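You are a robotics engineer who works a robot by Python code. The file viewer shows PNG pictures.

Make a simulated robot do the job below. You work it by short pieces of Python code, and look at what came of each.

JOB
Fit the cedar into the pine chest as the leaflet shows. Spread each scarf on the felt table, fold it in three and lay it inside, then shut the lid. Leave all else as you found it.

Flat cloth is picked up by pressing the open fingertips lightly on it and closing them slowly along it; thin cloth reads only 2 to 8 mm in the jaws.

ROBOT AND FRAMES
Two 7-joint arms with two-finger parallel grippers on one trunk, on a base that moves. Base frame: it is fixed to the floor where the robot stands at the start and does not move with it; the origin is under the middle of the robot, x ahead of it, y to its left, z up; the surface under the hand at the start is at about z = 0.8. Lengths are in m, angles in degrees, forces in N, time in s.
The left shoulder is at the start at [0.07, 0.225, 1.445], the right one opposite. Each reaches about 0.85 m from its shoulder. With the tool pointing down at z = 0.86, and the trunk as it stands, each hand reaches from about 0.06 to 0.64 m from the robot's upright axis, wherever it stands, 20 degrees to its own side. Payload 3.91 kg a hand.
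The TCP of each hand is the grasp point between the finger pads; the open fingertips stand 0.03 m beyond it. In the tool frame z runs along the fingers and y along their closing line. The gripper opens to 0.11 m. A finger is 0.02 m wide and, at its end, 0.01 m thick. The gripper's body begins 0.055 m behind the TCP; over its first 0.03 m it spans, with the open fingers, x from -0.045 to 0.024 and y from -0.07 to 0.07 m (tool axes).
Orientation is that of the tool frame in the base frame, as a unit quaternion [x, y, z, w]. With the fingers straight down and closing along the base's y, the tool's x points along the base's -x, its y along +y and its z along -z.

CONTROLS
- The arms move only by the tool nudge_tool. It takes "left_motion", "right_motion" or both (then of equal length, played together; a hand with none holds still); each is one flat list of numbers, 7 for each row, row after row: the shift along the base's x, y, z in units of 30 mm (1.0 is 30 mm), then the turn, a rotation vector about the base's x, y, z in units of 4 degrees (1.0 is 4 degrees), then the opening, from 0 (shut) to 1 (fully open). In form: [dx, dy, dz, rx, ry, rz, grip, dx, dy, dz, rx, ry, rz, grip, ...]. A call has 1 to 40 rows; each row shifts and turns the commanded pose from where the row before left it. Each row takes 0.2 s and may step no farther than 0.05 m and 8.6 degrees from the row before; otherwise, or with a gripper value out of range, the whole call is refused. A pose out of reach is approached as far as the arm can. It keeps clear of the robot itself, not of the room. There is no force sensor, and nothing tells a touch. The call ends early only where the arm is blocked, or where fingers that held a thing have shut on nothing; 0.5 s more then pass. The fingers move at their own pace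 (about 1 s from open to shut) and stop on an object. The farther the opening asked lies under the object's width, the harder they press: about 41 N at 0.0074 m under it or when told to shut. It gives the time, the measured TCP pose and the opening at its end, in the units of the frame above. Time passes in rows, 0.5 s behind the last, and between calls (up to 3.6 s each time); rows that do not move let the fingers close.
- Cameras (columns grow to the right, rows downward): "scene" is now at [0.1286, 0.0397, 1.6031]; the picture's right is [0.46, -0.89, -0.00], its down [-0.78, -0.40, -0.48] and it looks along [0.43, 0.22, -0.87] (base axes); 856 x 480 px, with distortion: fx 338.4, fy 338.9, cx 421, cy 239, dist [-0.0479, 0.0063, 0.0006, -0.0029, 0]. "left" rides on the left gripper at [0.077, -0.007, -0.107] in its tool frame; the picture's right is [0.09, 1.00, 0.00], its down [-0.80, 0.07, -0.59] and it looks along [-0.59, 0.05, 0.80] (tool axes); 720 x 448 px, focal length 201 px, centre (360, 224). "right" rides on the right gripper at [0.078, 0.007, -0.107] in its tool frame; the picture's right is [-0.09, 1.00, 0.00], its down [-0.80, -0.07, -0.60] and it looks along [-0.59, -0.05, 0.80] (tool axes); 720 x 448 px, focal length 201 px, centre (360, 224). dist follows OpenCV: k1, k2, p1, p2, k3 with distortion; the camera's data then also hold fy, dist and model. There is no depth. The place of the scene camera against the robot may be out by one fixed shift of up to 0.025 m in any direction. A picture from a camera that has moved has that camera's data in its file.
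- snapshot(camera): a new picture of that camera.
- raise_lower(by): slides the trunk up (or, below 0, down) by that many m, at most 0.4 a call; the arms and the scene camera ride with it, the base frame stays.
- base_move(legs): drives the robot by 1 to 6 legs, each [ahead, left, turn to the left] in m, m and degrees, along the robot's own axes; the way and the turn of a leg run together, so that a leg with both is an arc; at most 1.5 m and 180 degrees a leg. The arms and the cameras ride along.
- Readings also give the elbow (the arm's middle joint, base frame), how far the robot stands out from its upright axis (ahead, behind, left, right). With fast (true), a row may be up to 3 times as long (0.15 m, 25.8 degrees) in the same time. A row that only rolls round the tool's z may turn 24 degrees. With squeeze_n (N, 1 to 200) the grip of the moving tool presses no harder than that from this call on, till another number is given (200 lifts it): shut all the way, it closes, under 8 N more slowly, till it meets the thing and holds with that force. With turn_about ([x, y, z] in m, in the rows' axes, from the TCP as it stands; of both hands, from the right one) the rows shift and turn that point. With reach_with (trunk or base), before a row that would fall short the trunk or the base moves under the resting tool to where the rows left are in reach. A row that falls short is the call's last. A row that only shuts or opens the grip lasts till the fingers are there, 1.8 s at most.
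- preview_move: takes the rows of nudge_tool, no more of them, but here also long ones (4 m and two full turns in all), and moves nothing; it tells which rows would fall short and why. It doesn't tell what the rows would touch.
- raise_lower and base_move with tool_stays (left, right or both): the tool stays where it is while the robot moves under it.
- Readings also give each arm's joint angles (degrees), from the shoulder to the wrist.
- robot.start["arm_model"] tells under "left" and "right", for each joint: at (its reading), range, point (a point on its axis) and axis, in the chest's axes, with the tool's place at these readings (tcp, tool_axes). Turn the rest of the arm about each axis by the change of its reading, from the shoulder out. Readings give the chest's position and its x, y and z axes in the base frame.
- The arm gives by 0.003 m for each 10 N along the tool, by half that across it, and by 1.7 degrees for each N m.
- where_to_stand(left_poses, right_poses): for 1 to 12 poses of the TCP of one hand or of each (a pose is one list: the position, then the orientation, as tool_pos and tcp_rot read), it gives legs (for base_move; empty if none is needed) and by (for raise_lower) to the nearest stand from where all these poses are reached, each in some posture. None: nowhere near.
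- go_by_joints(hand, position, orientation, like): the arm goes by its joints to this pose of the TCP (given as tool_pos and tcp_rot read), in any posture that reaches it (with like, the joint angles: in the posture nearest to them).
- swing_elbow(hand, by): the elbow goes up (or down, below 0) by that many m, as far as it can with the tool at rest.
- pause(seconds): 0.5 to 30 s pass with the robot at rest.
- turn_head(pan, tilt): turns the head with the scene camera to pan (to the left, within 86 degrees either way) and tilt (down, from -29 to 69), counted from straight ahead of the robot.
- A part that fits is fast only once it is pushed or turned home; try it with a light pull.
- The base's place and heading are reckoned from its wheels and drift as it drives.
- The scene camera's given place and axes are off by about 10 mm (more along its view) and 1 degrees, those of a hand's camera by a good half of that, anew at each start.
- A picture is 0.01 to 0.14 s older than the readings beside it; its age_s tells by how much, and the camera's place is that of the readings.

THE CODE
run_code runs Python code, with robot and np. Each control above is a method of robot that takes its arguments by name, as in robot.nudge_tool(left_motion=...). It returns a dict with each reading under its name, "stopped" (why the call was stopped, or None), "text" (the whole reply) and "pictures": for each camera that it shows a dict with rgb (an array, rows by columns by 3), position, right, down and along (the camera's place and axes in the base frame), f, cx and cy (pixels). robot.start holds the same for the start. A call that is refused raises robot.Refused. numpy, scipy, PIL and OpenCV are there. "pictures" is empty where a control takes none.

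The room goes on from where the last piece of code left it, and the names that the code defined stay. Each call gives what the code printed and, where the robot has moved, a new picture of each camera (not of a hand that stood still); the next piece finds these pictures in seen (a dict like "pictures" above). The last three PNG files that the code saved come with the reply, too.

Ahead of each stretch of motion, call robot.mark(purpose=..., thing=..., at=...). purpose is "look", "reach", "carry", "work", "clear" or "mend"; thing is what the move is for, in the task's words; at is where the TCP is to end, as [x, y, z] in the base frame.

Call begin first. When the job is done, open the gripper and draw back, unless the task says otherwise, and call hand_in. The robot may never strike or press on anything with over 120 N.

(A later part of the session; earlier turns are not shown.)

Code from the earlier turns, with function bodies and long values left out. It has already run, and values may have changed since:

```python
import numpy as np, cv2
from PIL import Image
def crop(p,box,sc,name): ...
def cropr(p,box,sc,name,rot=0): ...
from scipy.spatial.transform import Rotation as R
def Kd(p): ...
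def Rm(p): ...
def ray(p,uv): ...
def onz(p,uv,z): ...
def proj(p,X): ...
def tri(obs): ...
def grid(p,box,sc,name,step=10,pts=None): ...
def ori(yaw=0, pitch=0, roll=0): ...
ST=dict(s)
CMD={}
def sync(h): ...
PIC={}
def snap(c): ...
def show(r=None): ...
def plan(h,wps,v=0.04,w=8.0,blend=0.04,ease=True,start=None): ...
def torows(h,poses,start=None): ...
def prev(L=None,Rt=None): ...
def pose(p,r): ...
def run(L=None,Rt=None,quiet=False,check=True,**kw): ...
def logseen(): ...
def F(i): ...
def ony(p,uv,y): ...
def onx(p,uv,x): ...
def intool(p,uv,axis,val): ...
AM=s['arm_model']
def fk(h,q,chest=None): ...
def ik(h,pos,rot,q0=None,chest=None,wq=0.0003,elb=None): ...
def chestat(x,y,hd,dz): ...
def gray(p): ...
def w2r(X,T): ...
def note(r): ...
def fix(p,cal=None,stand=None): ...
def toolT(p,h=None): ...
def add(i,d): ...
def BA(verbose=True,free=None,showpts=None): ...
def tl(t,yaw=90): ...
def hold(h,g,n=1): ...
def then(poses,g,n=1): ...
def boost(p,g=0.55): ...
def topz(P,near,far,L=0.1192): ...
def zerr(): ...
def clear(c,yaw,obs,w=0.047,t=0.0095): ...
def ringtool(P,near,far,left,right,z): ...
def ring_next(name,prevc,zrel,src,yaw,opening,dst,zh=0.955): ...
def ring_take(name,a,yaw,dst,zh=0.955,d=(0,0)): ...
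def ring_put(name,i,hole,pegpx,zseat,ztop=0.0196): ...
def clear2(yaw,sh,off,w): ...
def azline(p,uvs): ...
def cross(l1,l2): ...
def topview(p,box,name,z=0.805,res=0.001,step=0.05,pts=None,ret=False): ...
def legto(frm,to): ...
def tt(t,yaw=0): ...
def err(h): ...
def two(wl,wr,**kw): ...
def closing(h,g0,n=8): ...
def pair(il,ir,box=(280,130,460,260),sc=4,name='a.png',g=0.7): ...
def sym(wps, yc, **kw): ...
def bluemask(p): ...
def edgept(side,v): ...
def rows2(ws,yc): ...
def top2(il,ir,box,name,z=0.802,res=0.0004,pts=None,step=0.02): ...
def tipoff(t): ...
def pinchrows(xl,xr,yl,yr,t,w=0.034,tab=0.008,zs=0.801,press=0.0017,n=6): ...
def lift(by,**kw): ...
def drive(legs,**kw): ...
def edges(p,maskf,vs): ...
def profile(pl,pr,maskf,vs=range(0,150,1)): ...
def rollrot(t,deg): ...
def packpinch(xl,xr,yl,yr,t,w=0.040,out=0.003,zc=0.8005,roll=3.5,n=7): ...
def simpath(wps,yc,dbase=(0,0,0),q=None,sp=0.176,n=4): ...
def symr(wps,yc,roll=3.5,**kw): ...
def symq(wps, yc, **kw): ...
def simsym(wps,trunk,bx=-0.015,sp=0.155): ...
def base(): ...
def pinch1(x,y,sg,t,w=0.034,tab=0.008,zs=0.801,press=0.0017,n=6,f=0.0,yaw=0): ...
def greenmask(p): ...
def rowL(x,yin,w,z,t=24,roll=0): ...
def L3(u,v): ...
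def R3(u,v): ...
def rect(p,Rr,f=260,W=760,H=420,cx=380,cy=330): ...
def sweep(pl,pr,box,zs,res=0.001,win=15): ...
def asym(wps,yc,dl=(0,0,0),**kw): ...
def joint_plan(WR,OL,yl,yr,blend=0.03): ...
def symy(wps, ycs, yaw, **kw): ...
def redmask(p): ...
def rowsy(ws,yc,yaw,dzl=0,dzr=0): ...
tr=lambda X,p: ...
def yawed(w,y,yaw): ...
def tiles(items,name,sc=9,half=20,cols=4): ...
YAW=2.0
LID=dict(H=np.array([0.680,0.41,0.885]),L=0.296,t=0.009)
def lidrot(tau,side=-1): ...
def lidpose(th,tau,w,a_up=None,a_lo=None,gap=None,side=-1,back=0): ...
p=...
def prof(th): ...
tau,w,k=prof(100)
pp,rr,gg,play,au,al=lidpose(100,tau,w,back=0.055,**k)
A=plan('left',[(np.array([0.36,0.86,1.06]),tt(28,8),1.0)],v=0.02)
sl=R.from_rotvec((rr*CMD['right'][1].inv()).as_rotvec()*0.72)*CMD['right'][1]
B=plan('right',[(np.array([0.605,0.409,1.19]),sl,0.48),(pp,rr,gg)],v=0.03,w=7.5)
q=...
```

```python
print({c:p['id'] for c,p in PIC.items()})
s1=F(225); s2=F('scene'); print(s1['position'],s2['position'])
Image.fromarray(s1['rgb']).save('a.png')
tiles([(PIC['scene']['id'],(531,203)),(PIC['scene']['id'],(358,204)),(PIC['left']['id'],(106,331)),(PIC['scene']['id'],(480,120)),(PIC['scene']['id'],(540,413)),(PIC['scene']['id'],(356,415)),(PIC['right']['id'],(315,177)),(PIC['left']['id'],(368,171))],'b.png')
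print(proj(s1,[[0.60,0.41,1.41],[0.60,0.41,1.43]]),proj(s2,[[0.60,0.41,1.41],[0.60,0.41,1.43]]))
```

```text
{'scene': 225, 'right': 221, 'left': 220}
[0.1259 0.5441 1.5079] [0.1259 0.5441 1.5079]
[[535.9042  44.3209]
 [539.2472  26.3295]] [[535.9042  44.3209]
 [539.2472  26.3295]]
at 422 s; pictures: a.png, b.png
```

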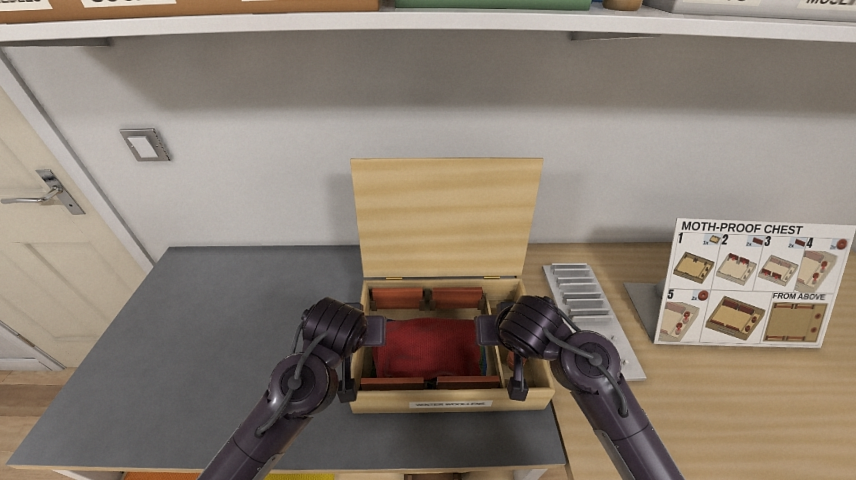

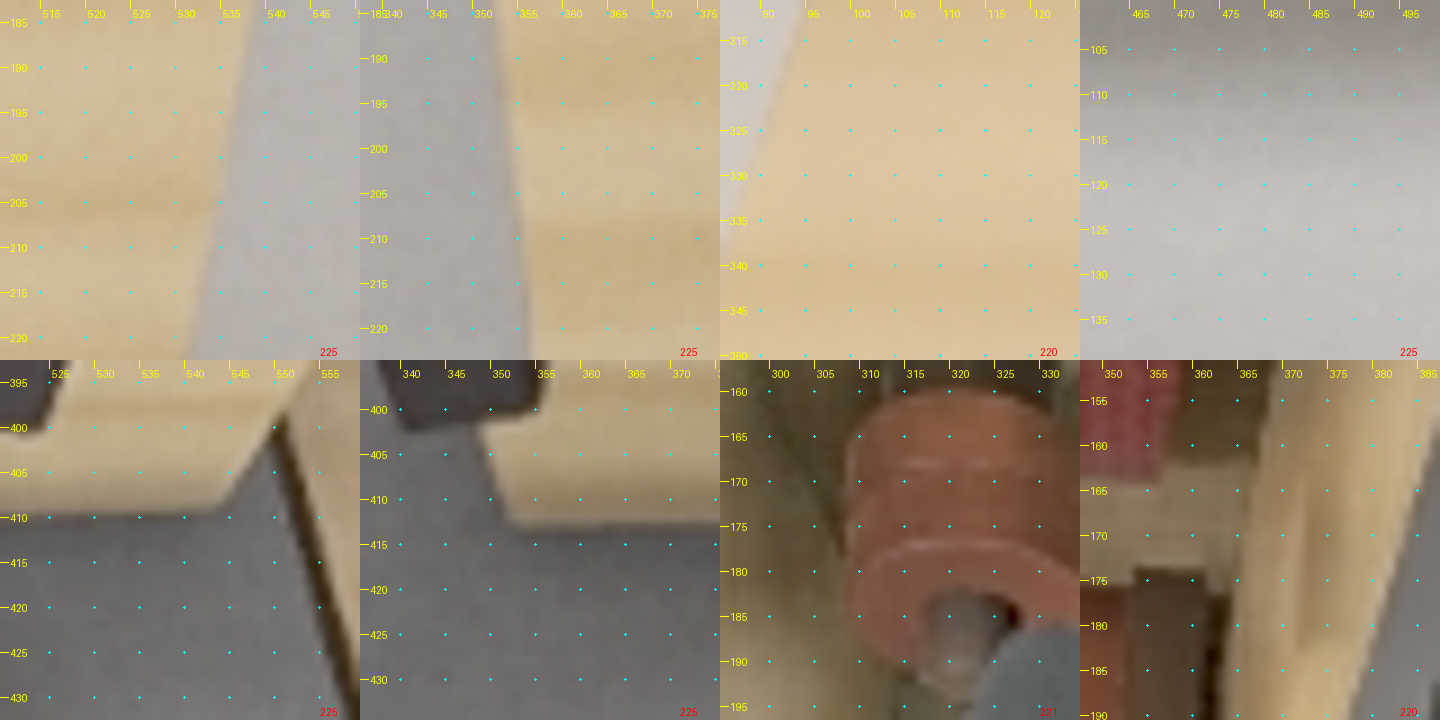

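```python
for c in('scene','left','right'): snap(c)
print({c:p['id'] for c,p in PIC.items()})
s2=F('scene'); print(s2['position'])
tiles([(PIC['scene']['id'],(531,203)),(PIC['scene']['id'],(358,204)),(PIC['left']['id'],(106,331)),(PIC['scene']['id'],(480,120)),(PIC['scene']['id'],(540,413)),(PIC['scene']['id'],(356,415)),(PIC['right']['id'],(315,177)),(PIC['left']['id'],(368,171)),(225,(542,158)),(225,(351,158)),(225,(495,20)),(225,(552,391))],'b.png')
```

```text
{'scene': 226, 'right': 228, 'left': 227}
[0.1258 0.5437 1.6202]
at 422 s; pictures: b.png
```

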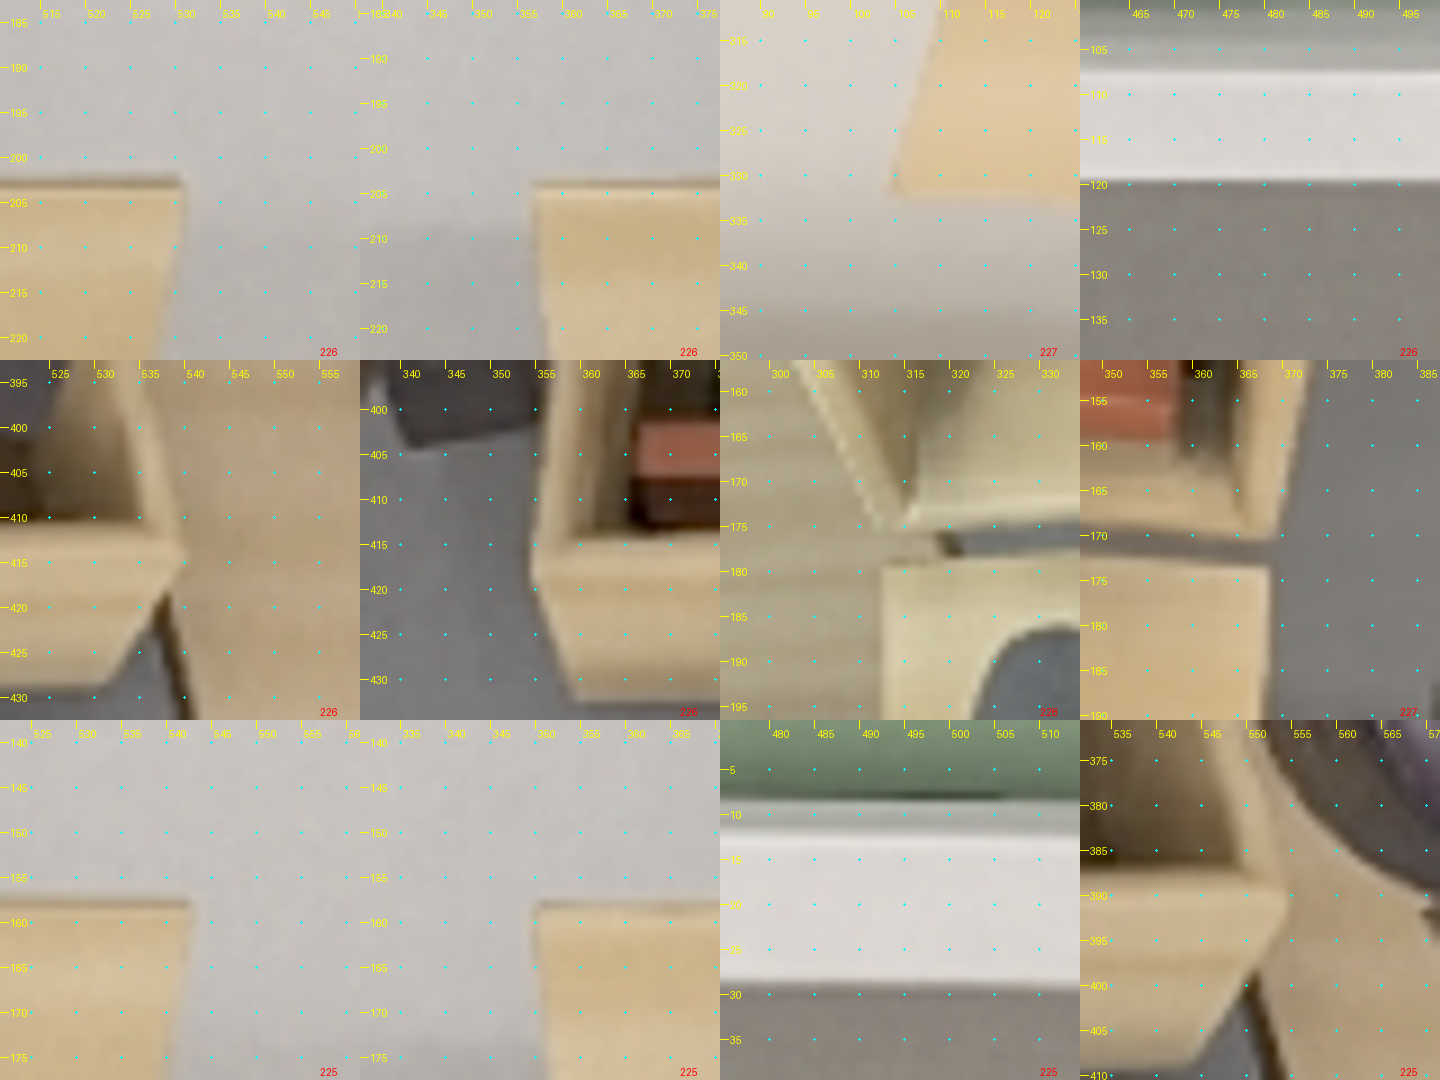

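```python
print('TR',tri([(F(213),(132.5,248.5)),(F(225),(542.7,159.3)),(F(226),(531.3,204.6)),(F(227),(104.3,332.5))]))
print('TL',tri([(F(225),(350,159.5)),(F(226),(356.6,205))]))
print('shelf',tri([(F(225),(495,28.8)),(F(226),(486,119.6))]))
for nm,pi,uv in(('FR',226,(540.5,414.3)),('FL',226,(354.3,418)),('FR',225,(554.7,391.3)),('BLc',227,(369,170.5)),('BRc',228,(312,175.5))):
    print(nm,onz(F(pi),uv,0.883).round(4))
print('floor',onz(F(226),(531.5,428.5),0.80),onz(F(226),(359.3,432.5),0.80))
print('lidBL',tri([(F(227),(368.6,173.6)),(F(213),(424.5,62.3)),(F(220),(366.5,227.3))]))
print('lidBR',tri([(F(228),(312.4,179.3)),(F(214),(248.5,76.8)),(F(222),(520.5,275.3))]))
```

```text
TR (array([0.7343, 0.3143, 1.1764]), [0.0005741105558807375, 0.0006182885049401894, 0.0010502488856063256, 0.0007754539522177703])
TL (array([0.7288, 0.7004, 1.1729]), [0.0004545004500025817, 0.000454500450002763])
shelf (array([0.5887, 0.4643, 1.4282]), [0.001320289799126324, 0.0013202897991265283])
FR [0.3995 0.3006 0.883 ]
FL [0.3863 0.6884 0.883 ]
FR [0.3991 0.3019 0.883 ]
BLc [0.666  0.6975 0.883 ]
BRc [0.6794 0.3089 0.883 ]
floor [0.3991 0.3007 0.8   ] [0.385  0.6884 0.8   ]
lidBL (array([0.6746, 0.6984, 0.8843]), [0.0005767745269237024, 0.000866952746542607, 0.0003064526735979783])
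lidBR (array([0.6807, 0.3123, 0.8911]), [0.002388758773805016, 0.0011619155380588886, 0.0021749806931448544])
at 422 s; pictures: none, as the robot has not moved
```

```python
robot.mark(purpose='reach',thing='the lid',at=[float(x) for x in pp])
run(A,B)
for c in('scene','right'): snap(c)
p=F('right'); 
ex=np.array([np.cos(np.radians(YAW)),np.sin(np.radians(YAW)),0]); ey=np.array([-ex[1],ex[0],0])
def edgepts(th,ss=(-0.097,-0.05,0,0.05,0.1,0.2,0.29)):
    T=np.radians(th); u=-np.cos(T)*ex+np.sin(T)*np.array([0,0,1.]); n=np.sin(T)*ex+np.cos(T)*np.array([0,0,1.])
    return np.array([LID['H']+LID['L']*u+s*ey+b*n for s in ss for b in(0,LID['t'])])
grid(p,(0,0,720,448),2,'a.png',0,pts=proj(p,edgepts(100)))
```

```text
stopped: None | t 426.6 | base [-0.0167, 0.543, 0.7] trunk [-0.937, 0.003] out [0.75, 0.26, 0.39, 0.41]
left [0.3595, 0.8607, 1.0614] [-0.07, 0.968, 0.018, 0.241] w 0.1098 err mm [-0.5  0.7  1.4] deg [0.1 0.  0.3] j [-18.2, -9.7, 32.0, 127.8, -58.0, -74.2, 34.5] elb [-0.0311, 0.725, 1.154]
right [0.6782, 0.4101, 1.1995] [0.665, -0.647, 0.257, -0.271] w 0.0605 err mm [-0.9  0.1  0.9] deg [ 0.5  0.2 -0.2] j [47.9, 22.7, -34.3, 81.3, -50.5, -61.3, -8.0] elb [0.273, 0.214, 1.266]
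pics {'scene': 226, 'right': 228, 'left': 227}
at 427 s; pictures: scene, right, left, a.png
```

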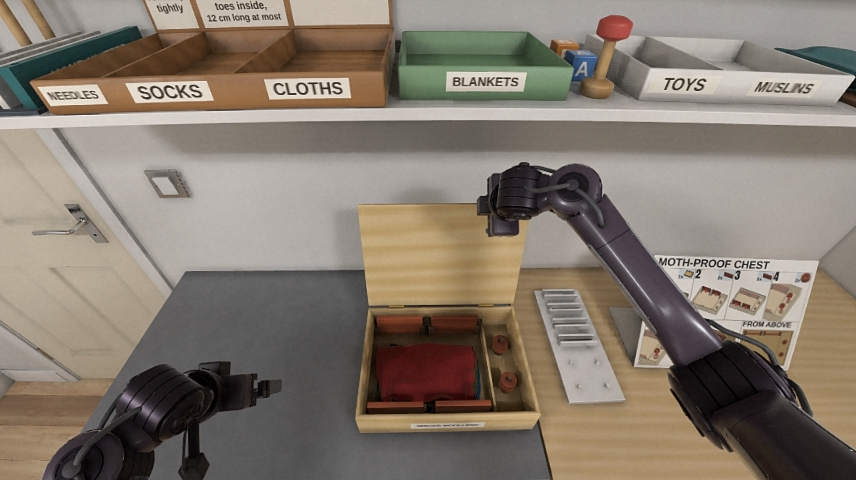

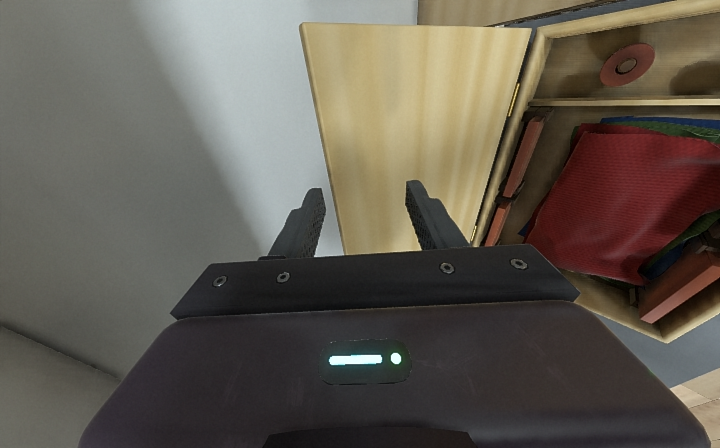

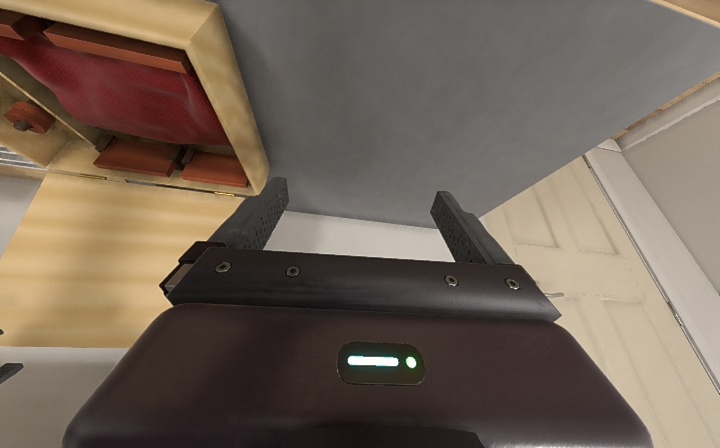

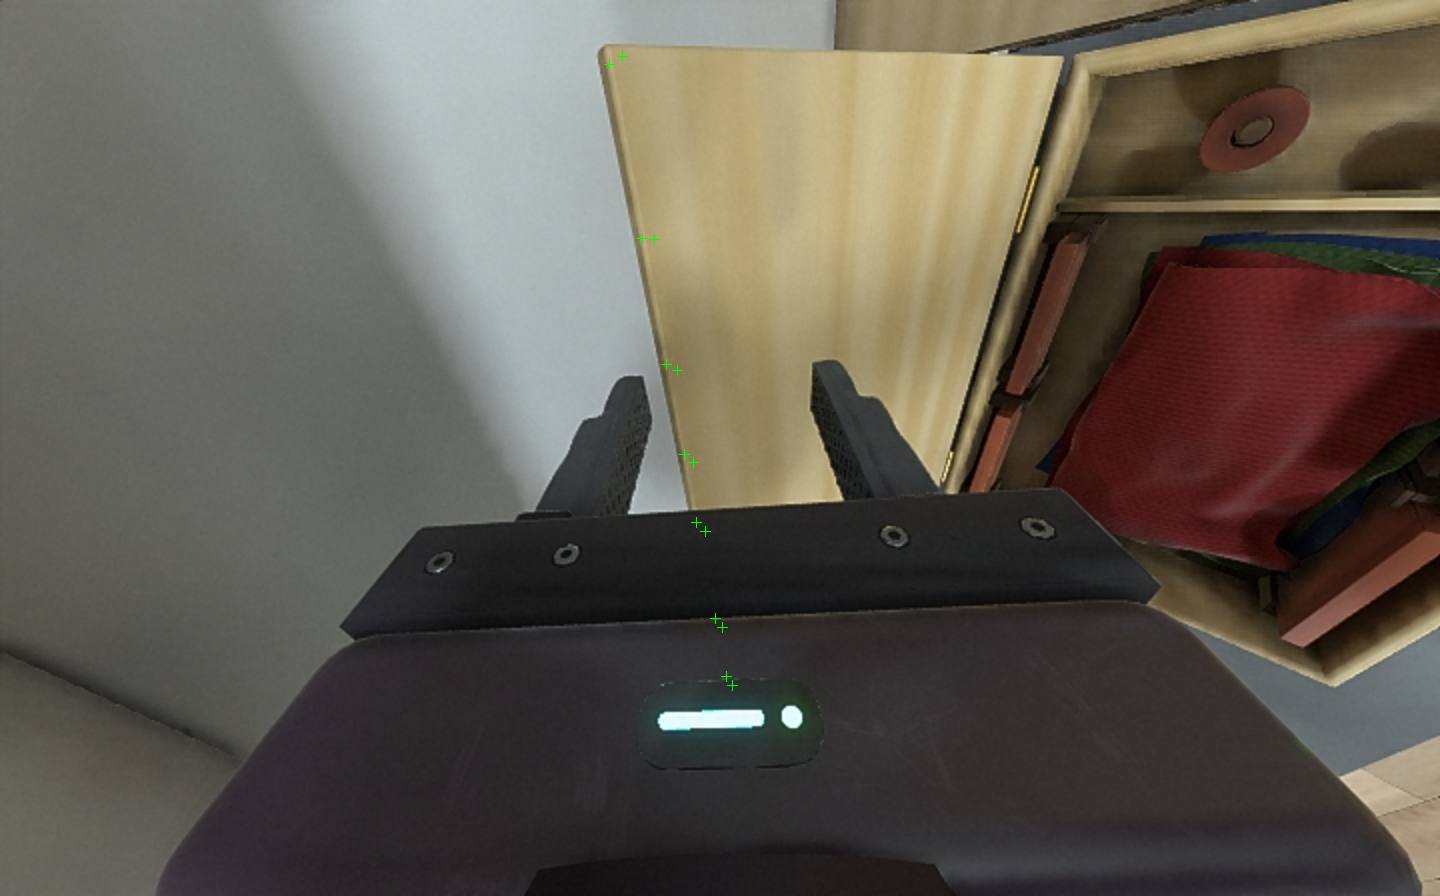

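```python
rid=PIC['right']['id']; print(rid)
tiles([(rid,(305,26)),(rid,(530,30)),(rid,(332,183)),(rid,(513,100))],'a.png')
print(tri([(F(213),(132.5,248.5)),(F(225),(542.7,159.3)),(F(226),(531.3,204.6)),(F(227),(104.3,332.5)),(F(rid),(304.3,22.7))]))
print(tri([(F(227),(104.3,332.5)),(F(rid),(304.3,22.7))]))
print(tri([(F(213),(132.5,248.5)),(F(rid),(304.3,22.7))]))
print(tri([(F(rid),(531.5,28.5)),(F(228),(312.4,179.3)),(F(214),(248.5,76.8))]))
print(tri([(F(rid),(518.3,83.5)),(F(214),(284.3,68)),(F(220),(161.7,211.3))]),tri([(F(rid),(509.5,116)),(F(214),(314.3,62.7)),(F(220),(187.5,213)),(F(221),(362.7,227.3))]))
print(F(rid)['position'])
```

```text
230
(array([0.7359, 0.3133, 1.1766]), [0.0004307887622167729, 0.001705902113516926, 0.0015116696270355118, 0.0005115780880985753, 0.002418797312965303])
(array([0.7383, 0.312 , 1.1774]), [0.00035005355336833696, 0.00035005355336810873])
(array([0.7378, 0.3121, 1.1777]), [0.00045010299711093497, 0.0004501029971106646])
(array([0.6866, 0.3096, 0.8871]), [0.001165625498236963, 0.001509184475175847, 0.0004052319500802382])
(array([0.6819, 0.3638, 0.8846]), [0.0015933621372576925, 0.0017995138971107429, 0.0014301836353530777]) (array([0.68  , 0.404 , 0.8846]), [0.0008007762262094169, 0.0012412967308481752, 0.0013512177779096018, 0.000673525173434066])
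[0.6057 0.3365 1.2725]
at 427 s; pictures: a.png
```

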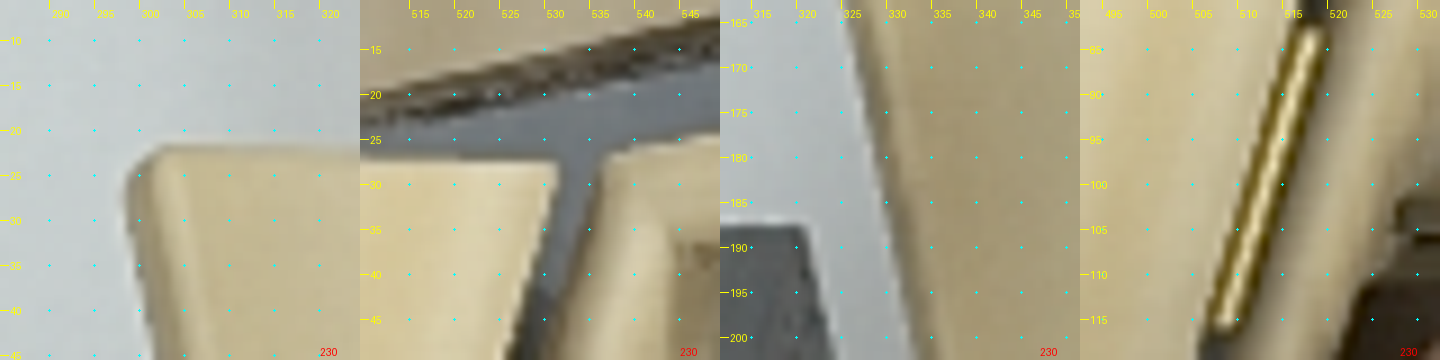

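```python
LID.update(H=np.array([0.680,0.41,0.8848]),L=0.298,t=0.007)
def prof(th):
    tau=np.interp(th,[0,20,45,70,100.6],[58,58,56,51,44])
    w=np.interp(th,[0,55,70,85,100.6],[0.025,0.025,0.031,0.043,0.060])
    ph=tau-(90-th)
    a=np.interp(th,[0,8,20,60,100],[0.009,0.011,0.016,0.017,0.014])
    return (tau,w,dict(a_up=a) if ph>0 else dict(a_lo=a))
def lp(th,**kw):
    tau,w,k=prof(th); k.update(kw); return lidpose(th,tau,w,**k)
p0=lp(100.6); print(p0[0],p0[3])
ins=plan('right',[(lp(100.6,back=0.03)[0],p0[1],p0[2]),(p0[0],None,None)],v=0.016,blend=0.01)
st=np.r_[0.3,0.5,0.7,0.85,np.ones(18),0.85,0.7,0.5,0.3]; ths=100.6-np.cumsum(st)/st.sum()*(100.6-7)
arc=[lp(t)[:3] for t in ths]
print([ (round(t),round(lp(t)[3],4)) for t in ths]); print(len(ins),len(arc)); print(prev(None,ins+arc))
robot.mark(purpose='reach',thing='the lid',at=[float(x) for x in p0[0]])
run(None,ins)
snap('right'); Image.fromarray(F('right')['rgb']).resize((1440,896),Image.BICUBIC).save('a.png')
```

```text
[0.72   0.4114 1.159 ] 0.008056956576664033
[(99, np.float64(0.0087)), (97, np.float64(0.0095)), (94, np.float64(0.0103)), (91, np.float64(0.0108)), (87, np.float64(0.0109)), (83, np.float64(0.011)), (79, np.float64(0.011)), (74, np.float64(0.0106)), (70, np.float64(0.0099)), (66, np.float64(0.0103)), (62, np.float64(0.0106)), (58, np.float64(0.0108)), (54, np.float64(0.0113)), (50, np.float64(0.0128)), (46, np.float64(0.0141)), (41, np.float64(0.0155)), (37, np.float64(0.0168)), (33, np.float64(0.018)), (29, np.float64(0.0169)), (25, np.float64(0.0157)), (21, np.float64(0.0143)), (17, np.float64(0.0131)), (13, np.float64(0.0122)), (10, np.float64(0.0115)), (8, np.float64(0.011)), (7, np.float64(0.0106))]
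5 26
every row is in reach
stopped: None | t 428.2 | base [-0.0167, 0.543, 0.7] trunk [-0.937, 0.003] out [0.79, 0.26, 0.39, 0.4]
left [0.3599, 0.8606, 1.0613] [-0.07, 0.968, 0.018, 0.24] w 0.1098 err mm [-0.1  0.6  1.3] deg [0.1 0.2 0.3] j [-18.2, -9.7, 32.0, 127.8, -58.0, -74.2, 34.5] elb [-0.0311, 0.725, 1.154]
right [0.7196, 0.4121, 1.1596] [0.665, -0.647, 0.257, -0.271] w 0.0605 err mm [-0.4  0.7  0.6] deg [ 0.5  0.2 -0.2] j [52.3, 20.9, -42.6, 68.2, -37.8, -53.0, -15.6] elb [0.288, 0.225, 1.279]
pics {'scene': 229, 'right': 230, 'left': 227}
at 428 s; pictures: scene, right, a.png
```

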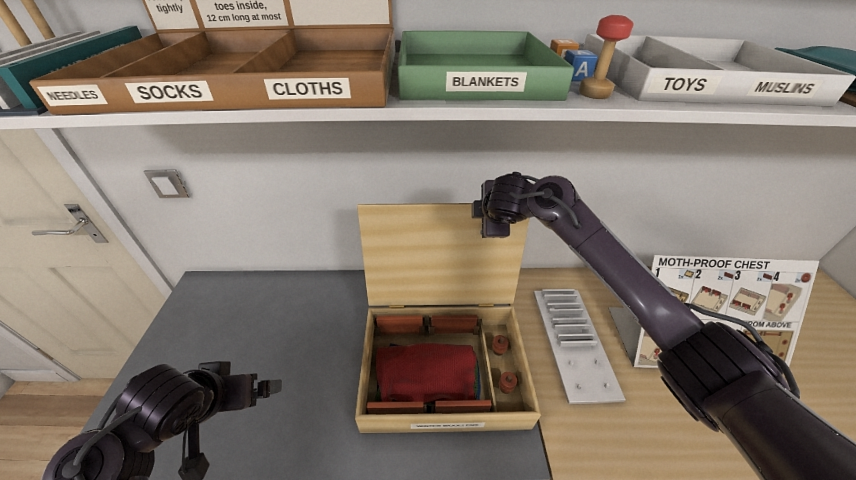

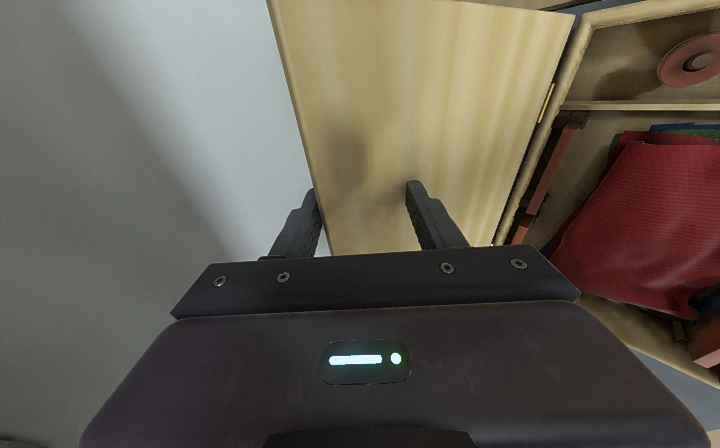

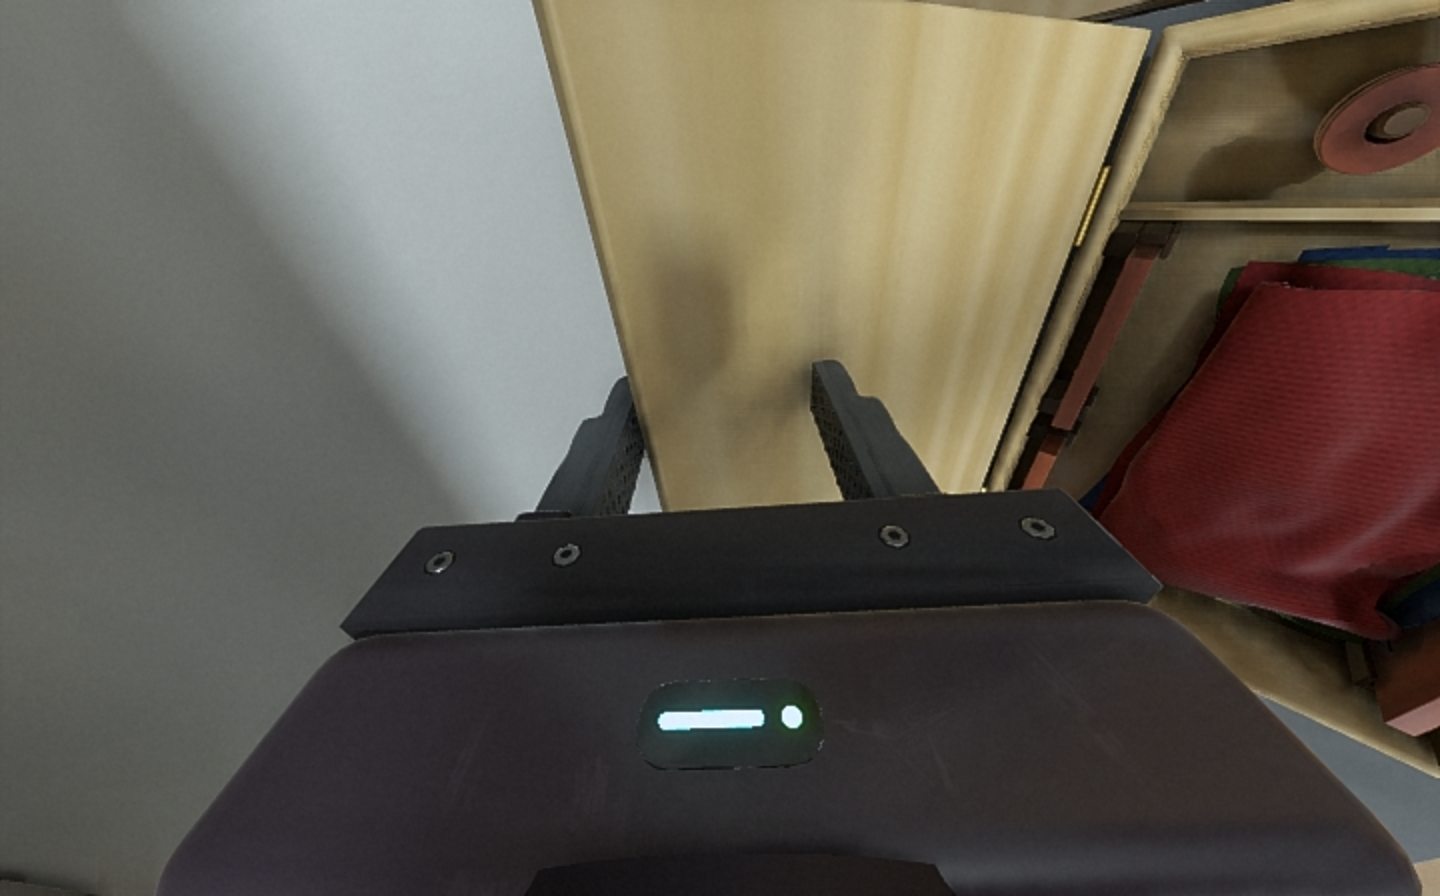

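```python
robot.mark(purpose='work',thing='the lid',at=[float(x) for x in arc[-1][0]])
run(None,arc)
for c in('scene','right','left'): snap(c)
p=F('right'); grid(p,(0,0,720,448),2,'a.png',0,pts=proj(p,edgepts(7)))
```

```text
stopped: None | t 433.8 | base [-0.0167, 0.543, 0.7] trunk [-0.937, 0.003] out [0.43, 0.26, 0.39, 0.48]
left [0.3601, 0.8603, 1.0614] [-0.069, 0.968, 0.018, 0.24] w 0.1098 err mm [0.1 0.3 1.4] deg [0.1 0.2 0.2] j [-17.6, -9.6, 32.1, 127.6, -58.7, -74.6, 35.1] elb [-0.028, 0.725, 1.153]
right [0.3747, 0.3993, 0.9361] [0.631, -0.608, 0.334, -0.348] w 0.0255 err mm [-0.3 -0.   0.1] deg [0.1 0.3 0.2] j [29.6, 40.6, -111.5, 97.6, 66.5, -44.3, -38.3] elb [0.166, 0.137, 1.229]
pics {'scene': 229, 'right': 231, 'left': 227}
at 434 s; pictures: scene, right, a.png
```

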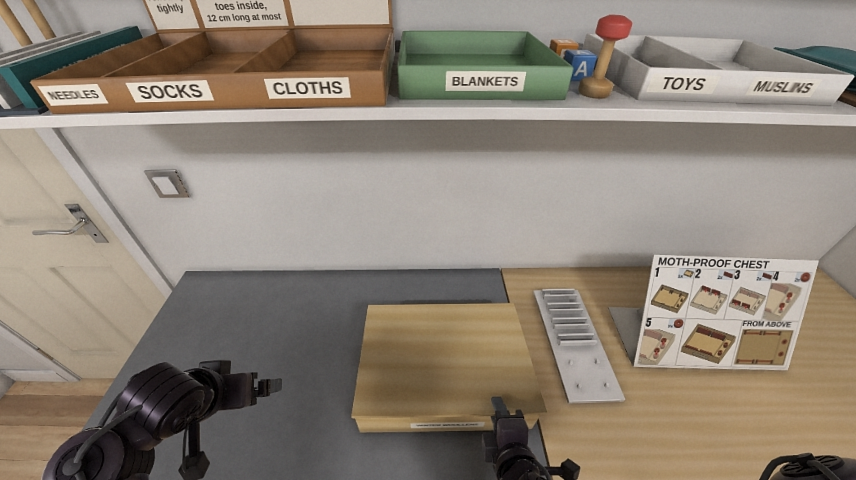

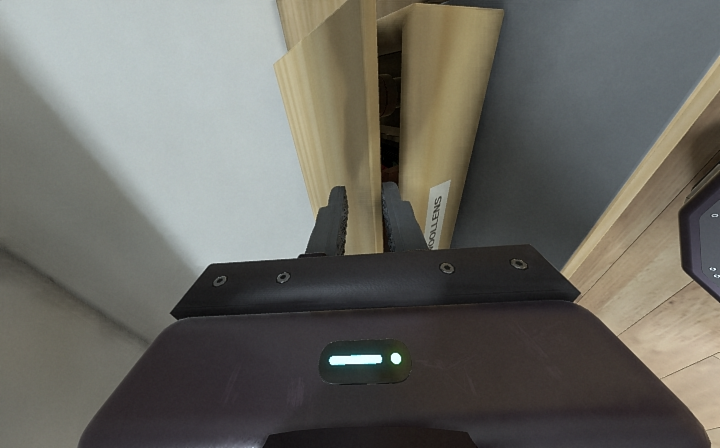

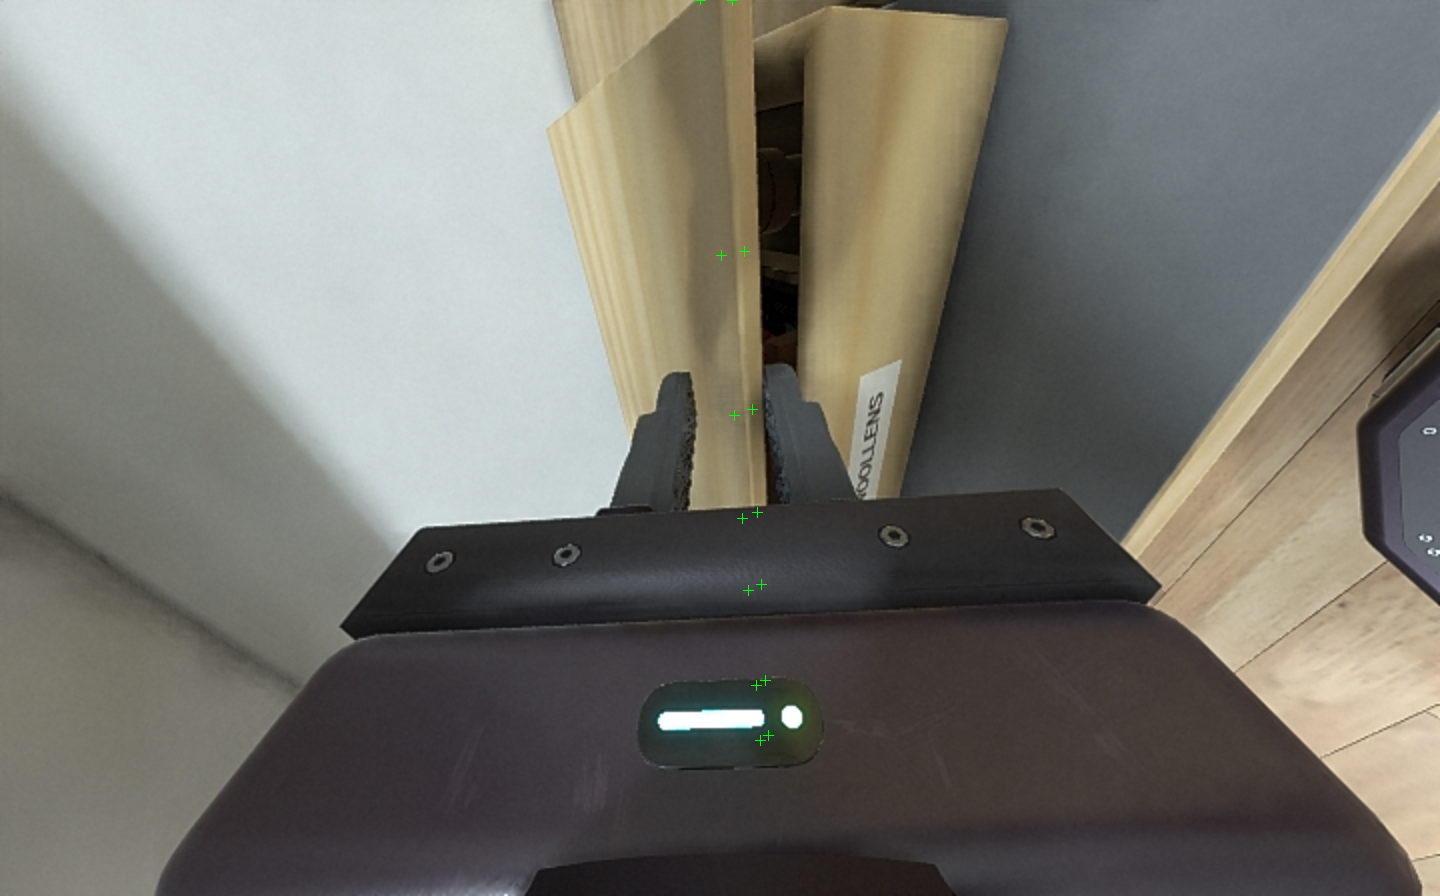

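```python
rid=PIC['right']['id']; sid=PIC['scene']['id']; lid_=PIC['left']['id']; print(rid,sid,lid_)
print('FR top',tri([(F(rid),(416,3)),(F(226),(540.5,414.3))]),onz(F(rid),(416,3),0.883))
print('FR bot',onz(F(rid),(503.5,9.2),0.80),onz(F(rid),(451,247),0.80))
p,r,g=CMD['right']; Pl=p+r.apply([0,0.0255/2,0.03]); Pu=p+r.apply([0,-0.0255/2,0.03]); print(Pl,Pu)
tiles([(sid,(545,410)),(sid,(352,416)),(rid,(416,20)),(rid,(385,200))],'a.png')
Image.fromarray(F('left')['rgb']).resize((1440,896),Image.BICUBIC).save('b.png')
for th in (7,4,2,0,-0.5): 
    q=lp(th); print(th,q[0].round(4),(q[0]+q[1].apply([0,0.0125,0.03])).round(4),(q[0]+q[1].apply([0,-0.0125,0.03])).round(4))
```

```text
233 232 234
FR top (array([0.4002, 0.3   , 0.8812]), [5.551402884141442e-05, 5.55140288414298e-05]) [0.3983 0.3004 0.883 ]
FR bot [0.4007 0.2998 0.8   ] [0.3902 0.5156 0.8   ]
[0.3937 0.4    0.9093] [0.4072 0.4005 0.931 ]
7 [0.375  0.3993 0.936 ] [0.3938 0.4    0.9095] [0.407  0.4005 0.9307]
4 [0.3734 0.3993 0.9212] [0.3922 0.3999 0.8947] [0.4054 0.4004 0.9159]
2 [0.3727 0.3993 0.9113] [0.3915 0.3999 0.8848] [0.4047 0.4004 0.906 ]
0 [0.3724 0.3993 0.9014] [0.3912 0.3999 0.8749] [0.4044 0.4004 0.8961]
-0.5 [0.3725 0.3993 0.8989] [0.3913 0.3999 0.8724] [0.4045 0.4004 0.8936]
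at 434 s; pictures: a.png, b.png
```

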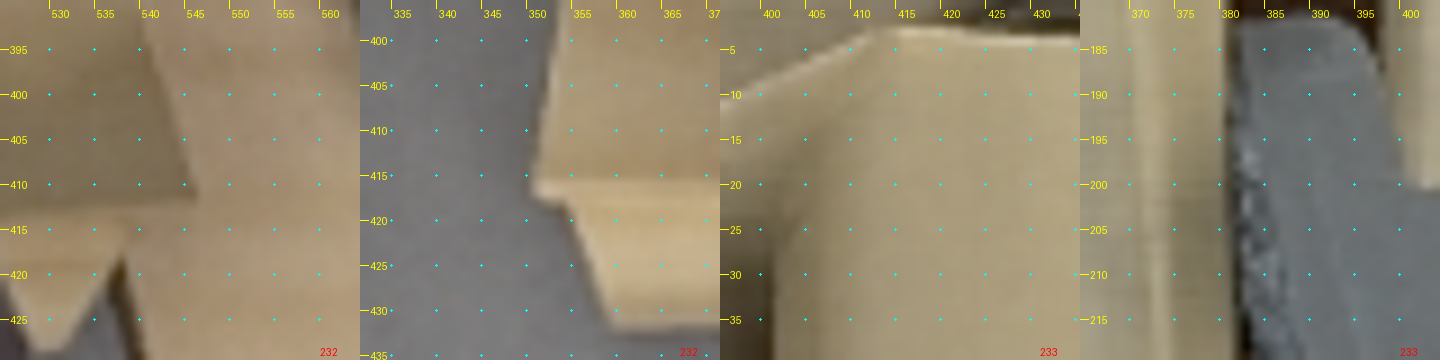

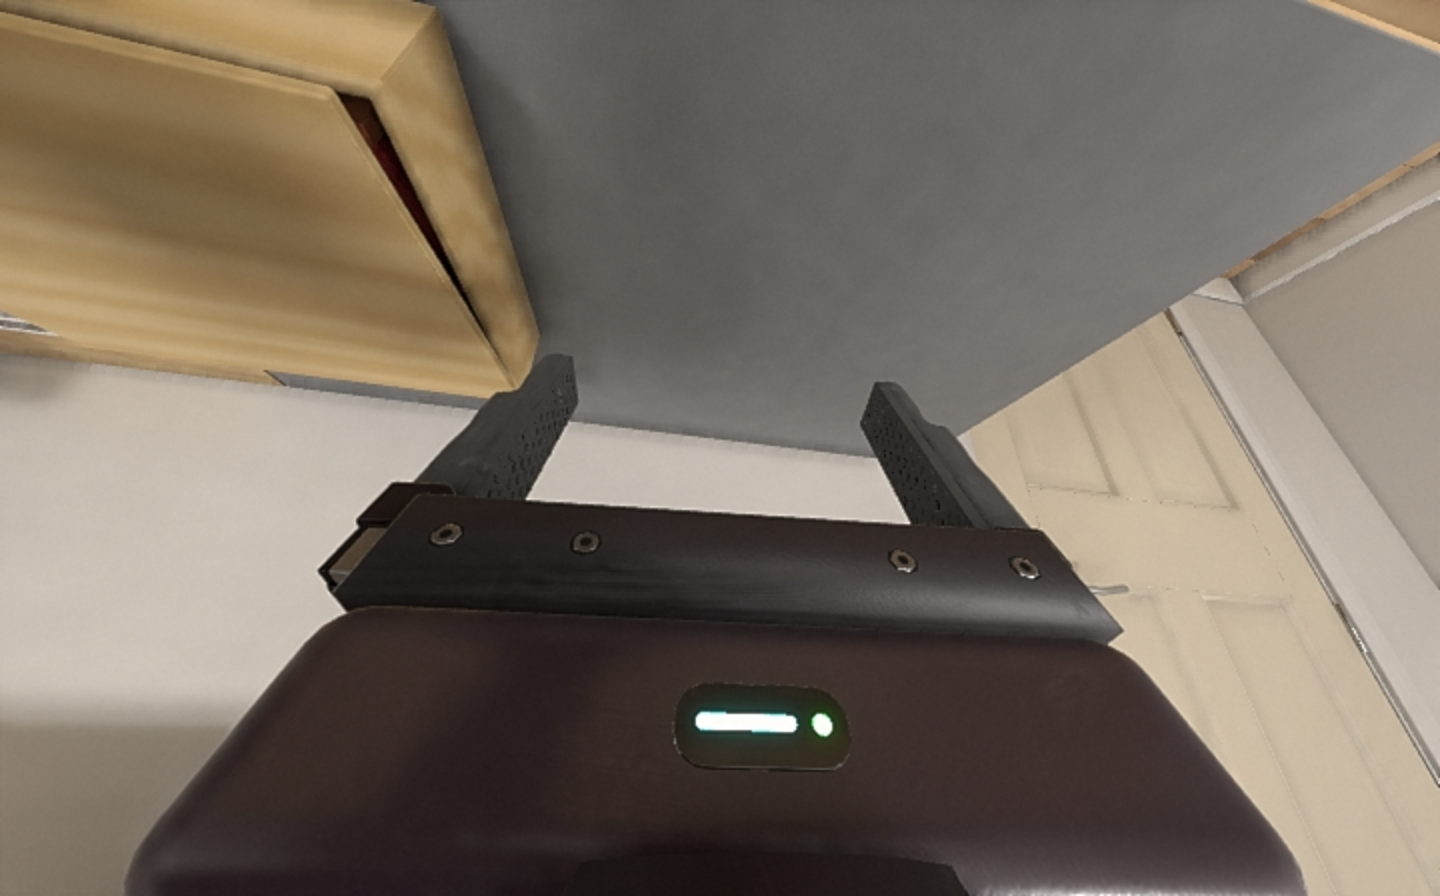

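```python
print(tri([(F(234),(165,45)),(F(232),(350.6,416))]))
dn=[lp(t)[:3] for t in (6.3,5.2,4.0,2.9,1.9,1.0,0.3,-0.2,-0.4)]
robot.mark(purpose='work',thing='the lid',at=[float(x) for x in dn[-1][0]])
run(None,dn)
for c in('scene','right','left'): snap(c)
Image.fromarray(F('left')['rgb']).crop((0,0,360,224)).resize((1440,896),Image.BICUBIC).save('b.png')
```

```text
(array([0.3756, 0.6891, 0.9175]), [0.0011935447980177436, 0.0011935447980179203])
stopped: None | t 435.8 | base [-0.0167, 0.543, 0.7] trunk [-0.937, 0.003] out [0.43, 0.26, 0.39, 0.47]
left [0.3602, 0.8605, 1.0614] [-0.07, 0.968, 0.018, 0.24] w 0.1098 err mm [0.2 0.5 1.4] deg [0.1 0.2 0.3] j [-17.6, -9.6, 32.1, 127.5, -58.7, -74.5, 35.1] elb [-0.028, 0.726, 1.153]
right [0.372, 0.4, 0.9] [0.63, -0.608, 0.334, -0.349] w 0.025 err mm [-0.4  0.7  0.6] deg [0.2 0.2 0.1] j [26.7, 37.1, -110.6, 89.1, 64.1, -41.7, -33.3] elb [0.16, 0.152, 1.214]
pics {'scene': 232, 'right': 233, 'left': 234}
at 436 s; pictures: scene, right, b.png
```

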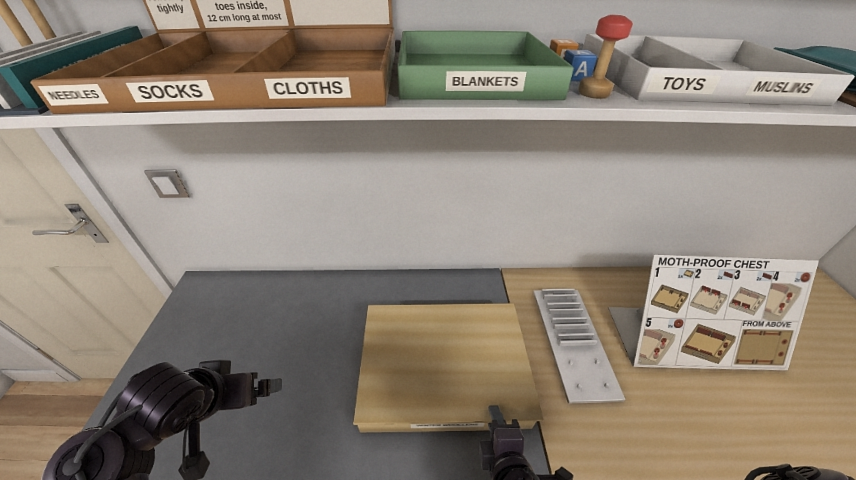

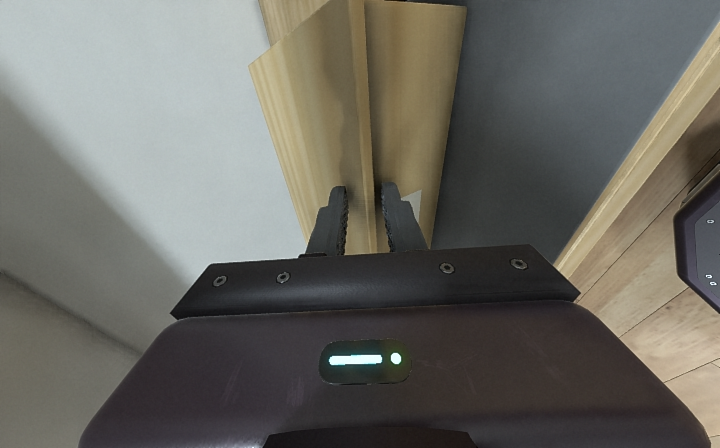

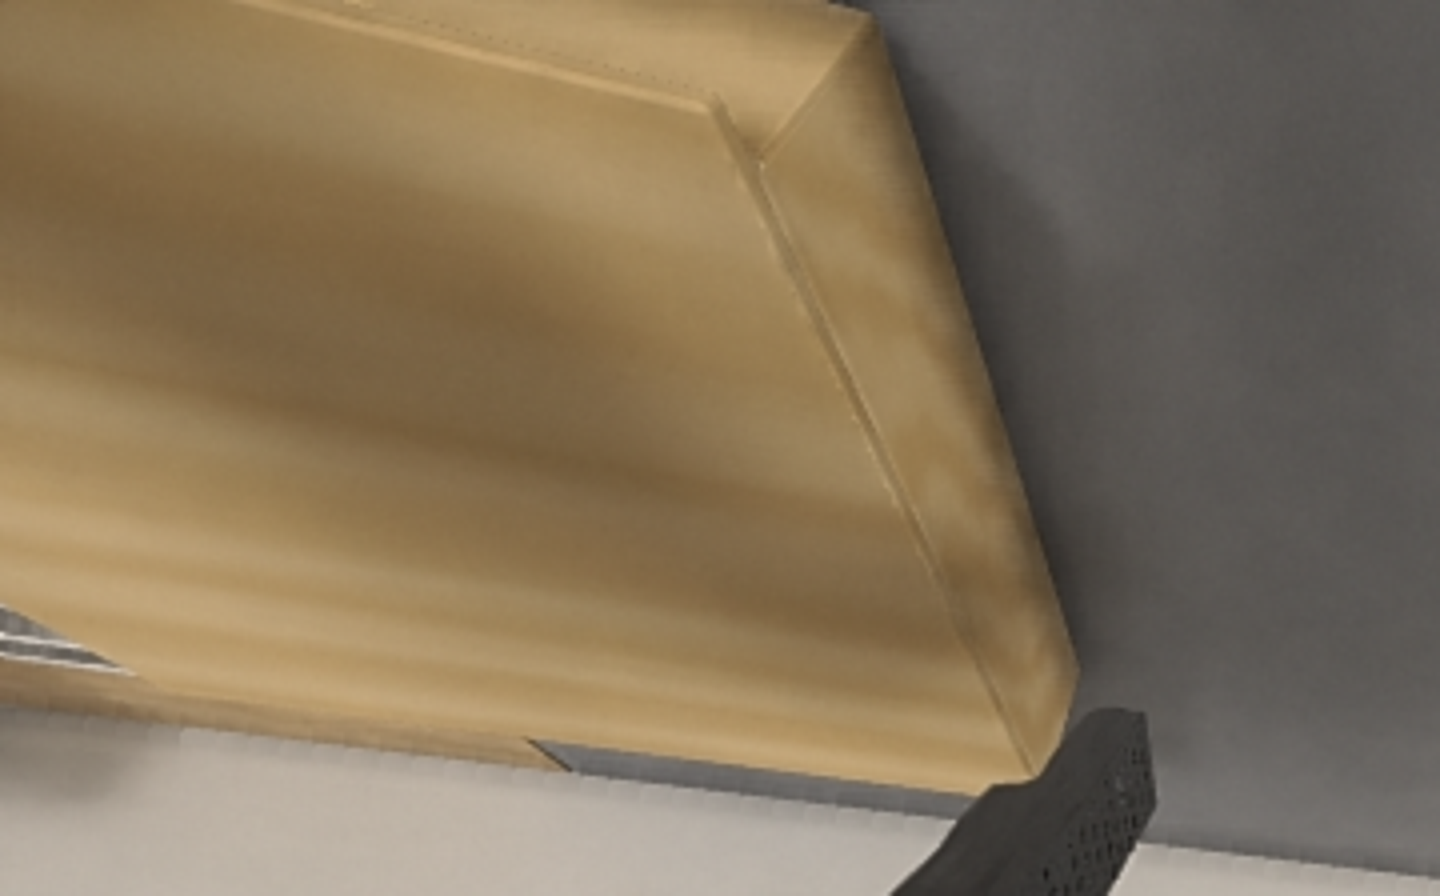

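```python
p,r,g=CMD['right']; z=r.apply([0,0,1])
end=np.array([0.315,0.27,1.06])
B=plan('right',[(p-0.04*z+[0,0,-0.004],r,0.36,0.014),(np.array([0.318,0.35,0.985]),lidrot(44),0.8,0.026),(end,lidrot(32),1.0,0.026)],blend=0.015)
for p_,r_,g_ in B:
    print(p_.round(3),round(g_,2),'lo tip',(p_+r_.apply([0,g_*0.055,0.03])).round(3),'up tip',(p_+r_.apply([0,-g_*0.055,0.03])).round(3))
print(prev(None,B))
q=np.array(ST['right_joint angles'],float)
for p_,r_,g_ in B[::2]+B[-1:]:
    q,e,ae,pts=ik('right',p_,r_,q); print(q.round(0),pts[3].round(2),pts[5].round(3))
```

```text
[0.367 0.399 0.902] 0.25 lo tip [0.385 0.4   0.875] up tip [0.399 0.4   0.898]
[0.355 0.399 0.908] 0.3 lo tip [0.372 0.399 0.879] up tip [0.389 0.4   0.906]
[0.344 0.397 0.915] 0.34 lo tip [0.36  0.398 0.883] up tip [0.38  0.399 0.915]
[0.335 0.39  0.928] 0.43 lo tip [0.347 0.391 0.891] up tip [0.373 0.392 0.931]
[0.329 0.377 0.947] 0.56 lo tip [0.334 0.377 0.904] up tip [0.372 0.378 0.953]
[0.324 0.363 0.966] 0.68 lo tip [0.321 0.363 0.918] up tip [0.371 0.365 0.974]
[0.319 0.349 0.985] 0.8 lo tip [0.308 0.349 0.933] up tip [0.371 0.351 0.994]
[0.317 0.332 1.002] 0.85 lo tip [0.302 0.331 0.949] up tip [0.372 0.334 1.01 ]
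[0.317 0.314 1.019] 0.89 lo tip [0.297 0.313 0.965] up tip [0.374 0.316 1.026]
[0.316 0.296 1.035] 0.93 lo tip [0.292 0.296 0.981] up tip [0.375 0.299 1.041]
[0.315 0.279 1.052] 0.98 lo tip [0.287 0.278 0.997] up tip [0.377 0.281 1.056]
[0.315 0.27  1.06 ] 1.0 lo tip [0.284 0.269 1.005] up tip [0.378 0.272 1.064]
every row is in reach
[  26.   37. -111.   89.   65.  -42.  -34.] [0.16 0.15 1.21] [0.206 0.393 1.003]
[  25.   38. -113.   94.   71.  -42.  -39.] [0.15 0.15 1.21] [0.183 0.392 1.015]
[  28.   48. -113.  107.   67.  -46.  -41.] [0.15 0.11 1.25] [0.18  0.371 1.065]
[  32.   61. -111.  122.   53.  -51.  -35.] [0.14 0.06 1.3 ] [0.187 0.344 1.122]
[  36.   76. -106.  131.   29.  -52.  -21.] [0.11 0.03 1.36] [0.198 0.31  1.167]
[ 44.  89. -98. 137.  -3. -48.   1.] [0.07 0.02 1.42] [0.211 0.275 1.211]
[ 46.  91. -96. 138. -10. -46.   6.] [0.06 0.02 1.43] [0.214 0.267 1.221]
at 436 s; pictures: scene
```

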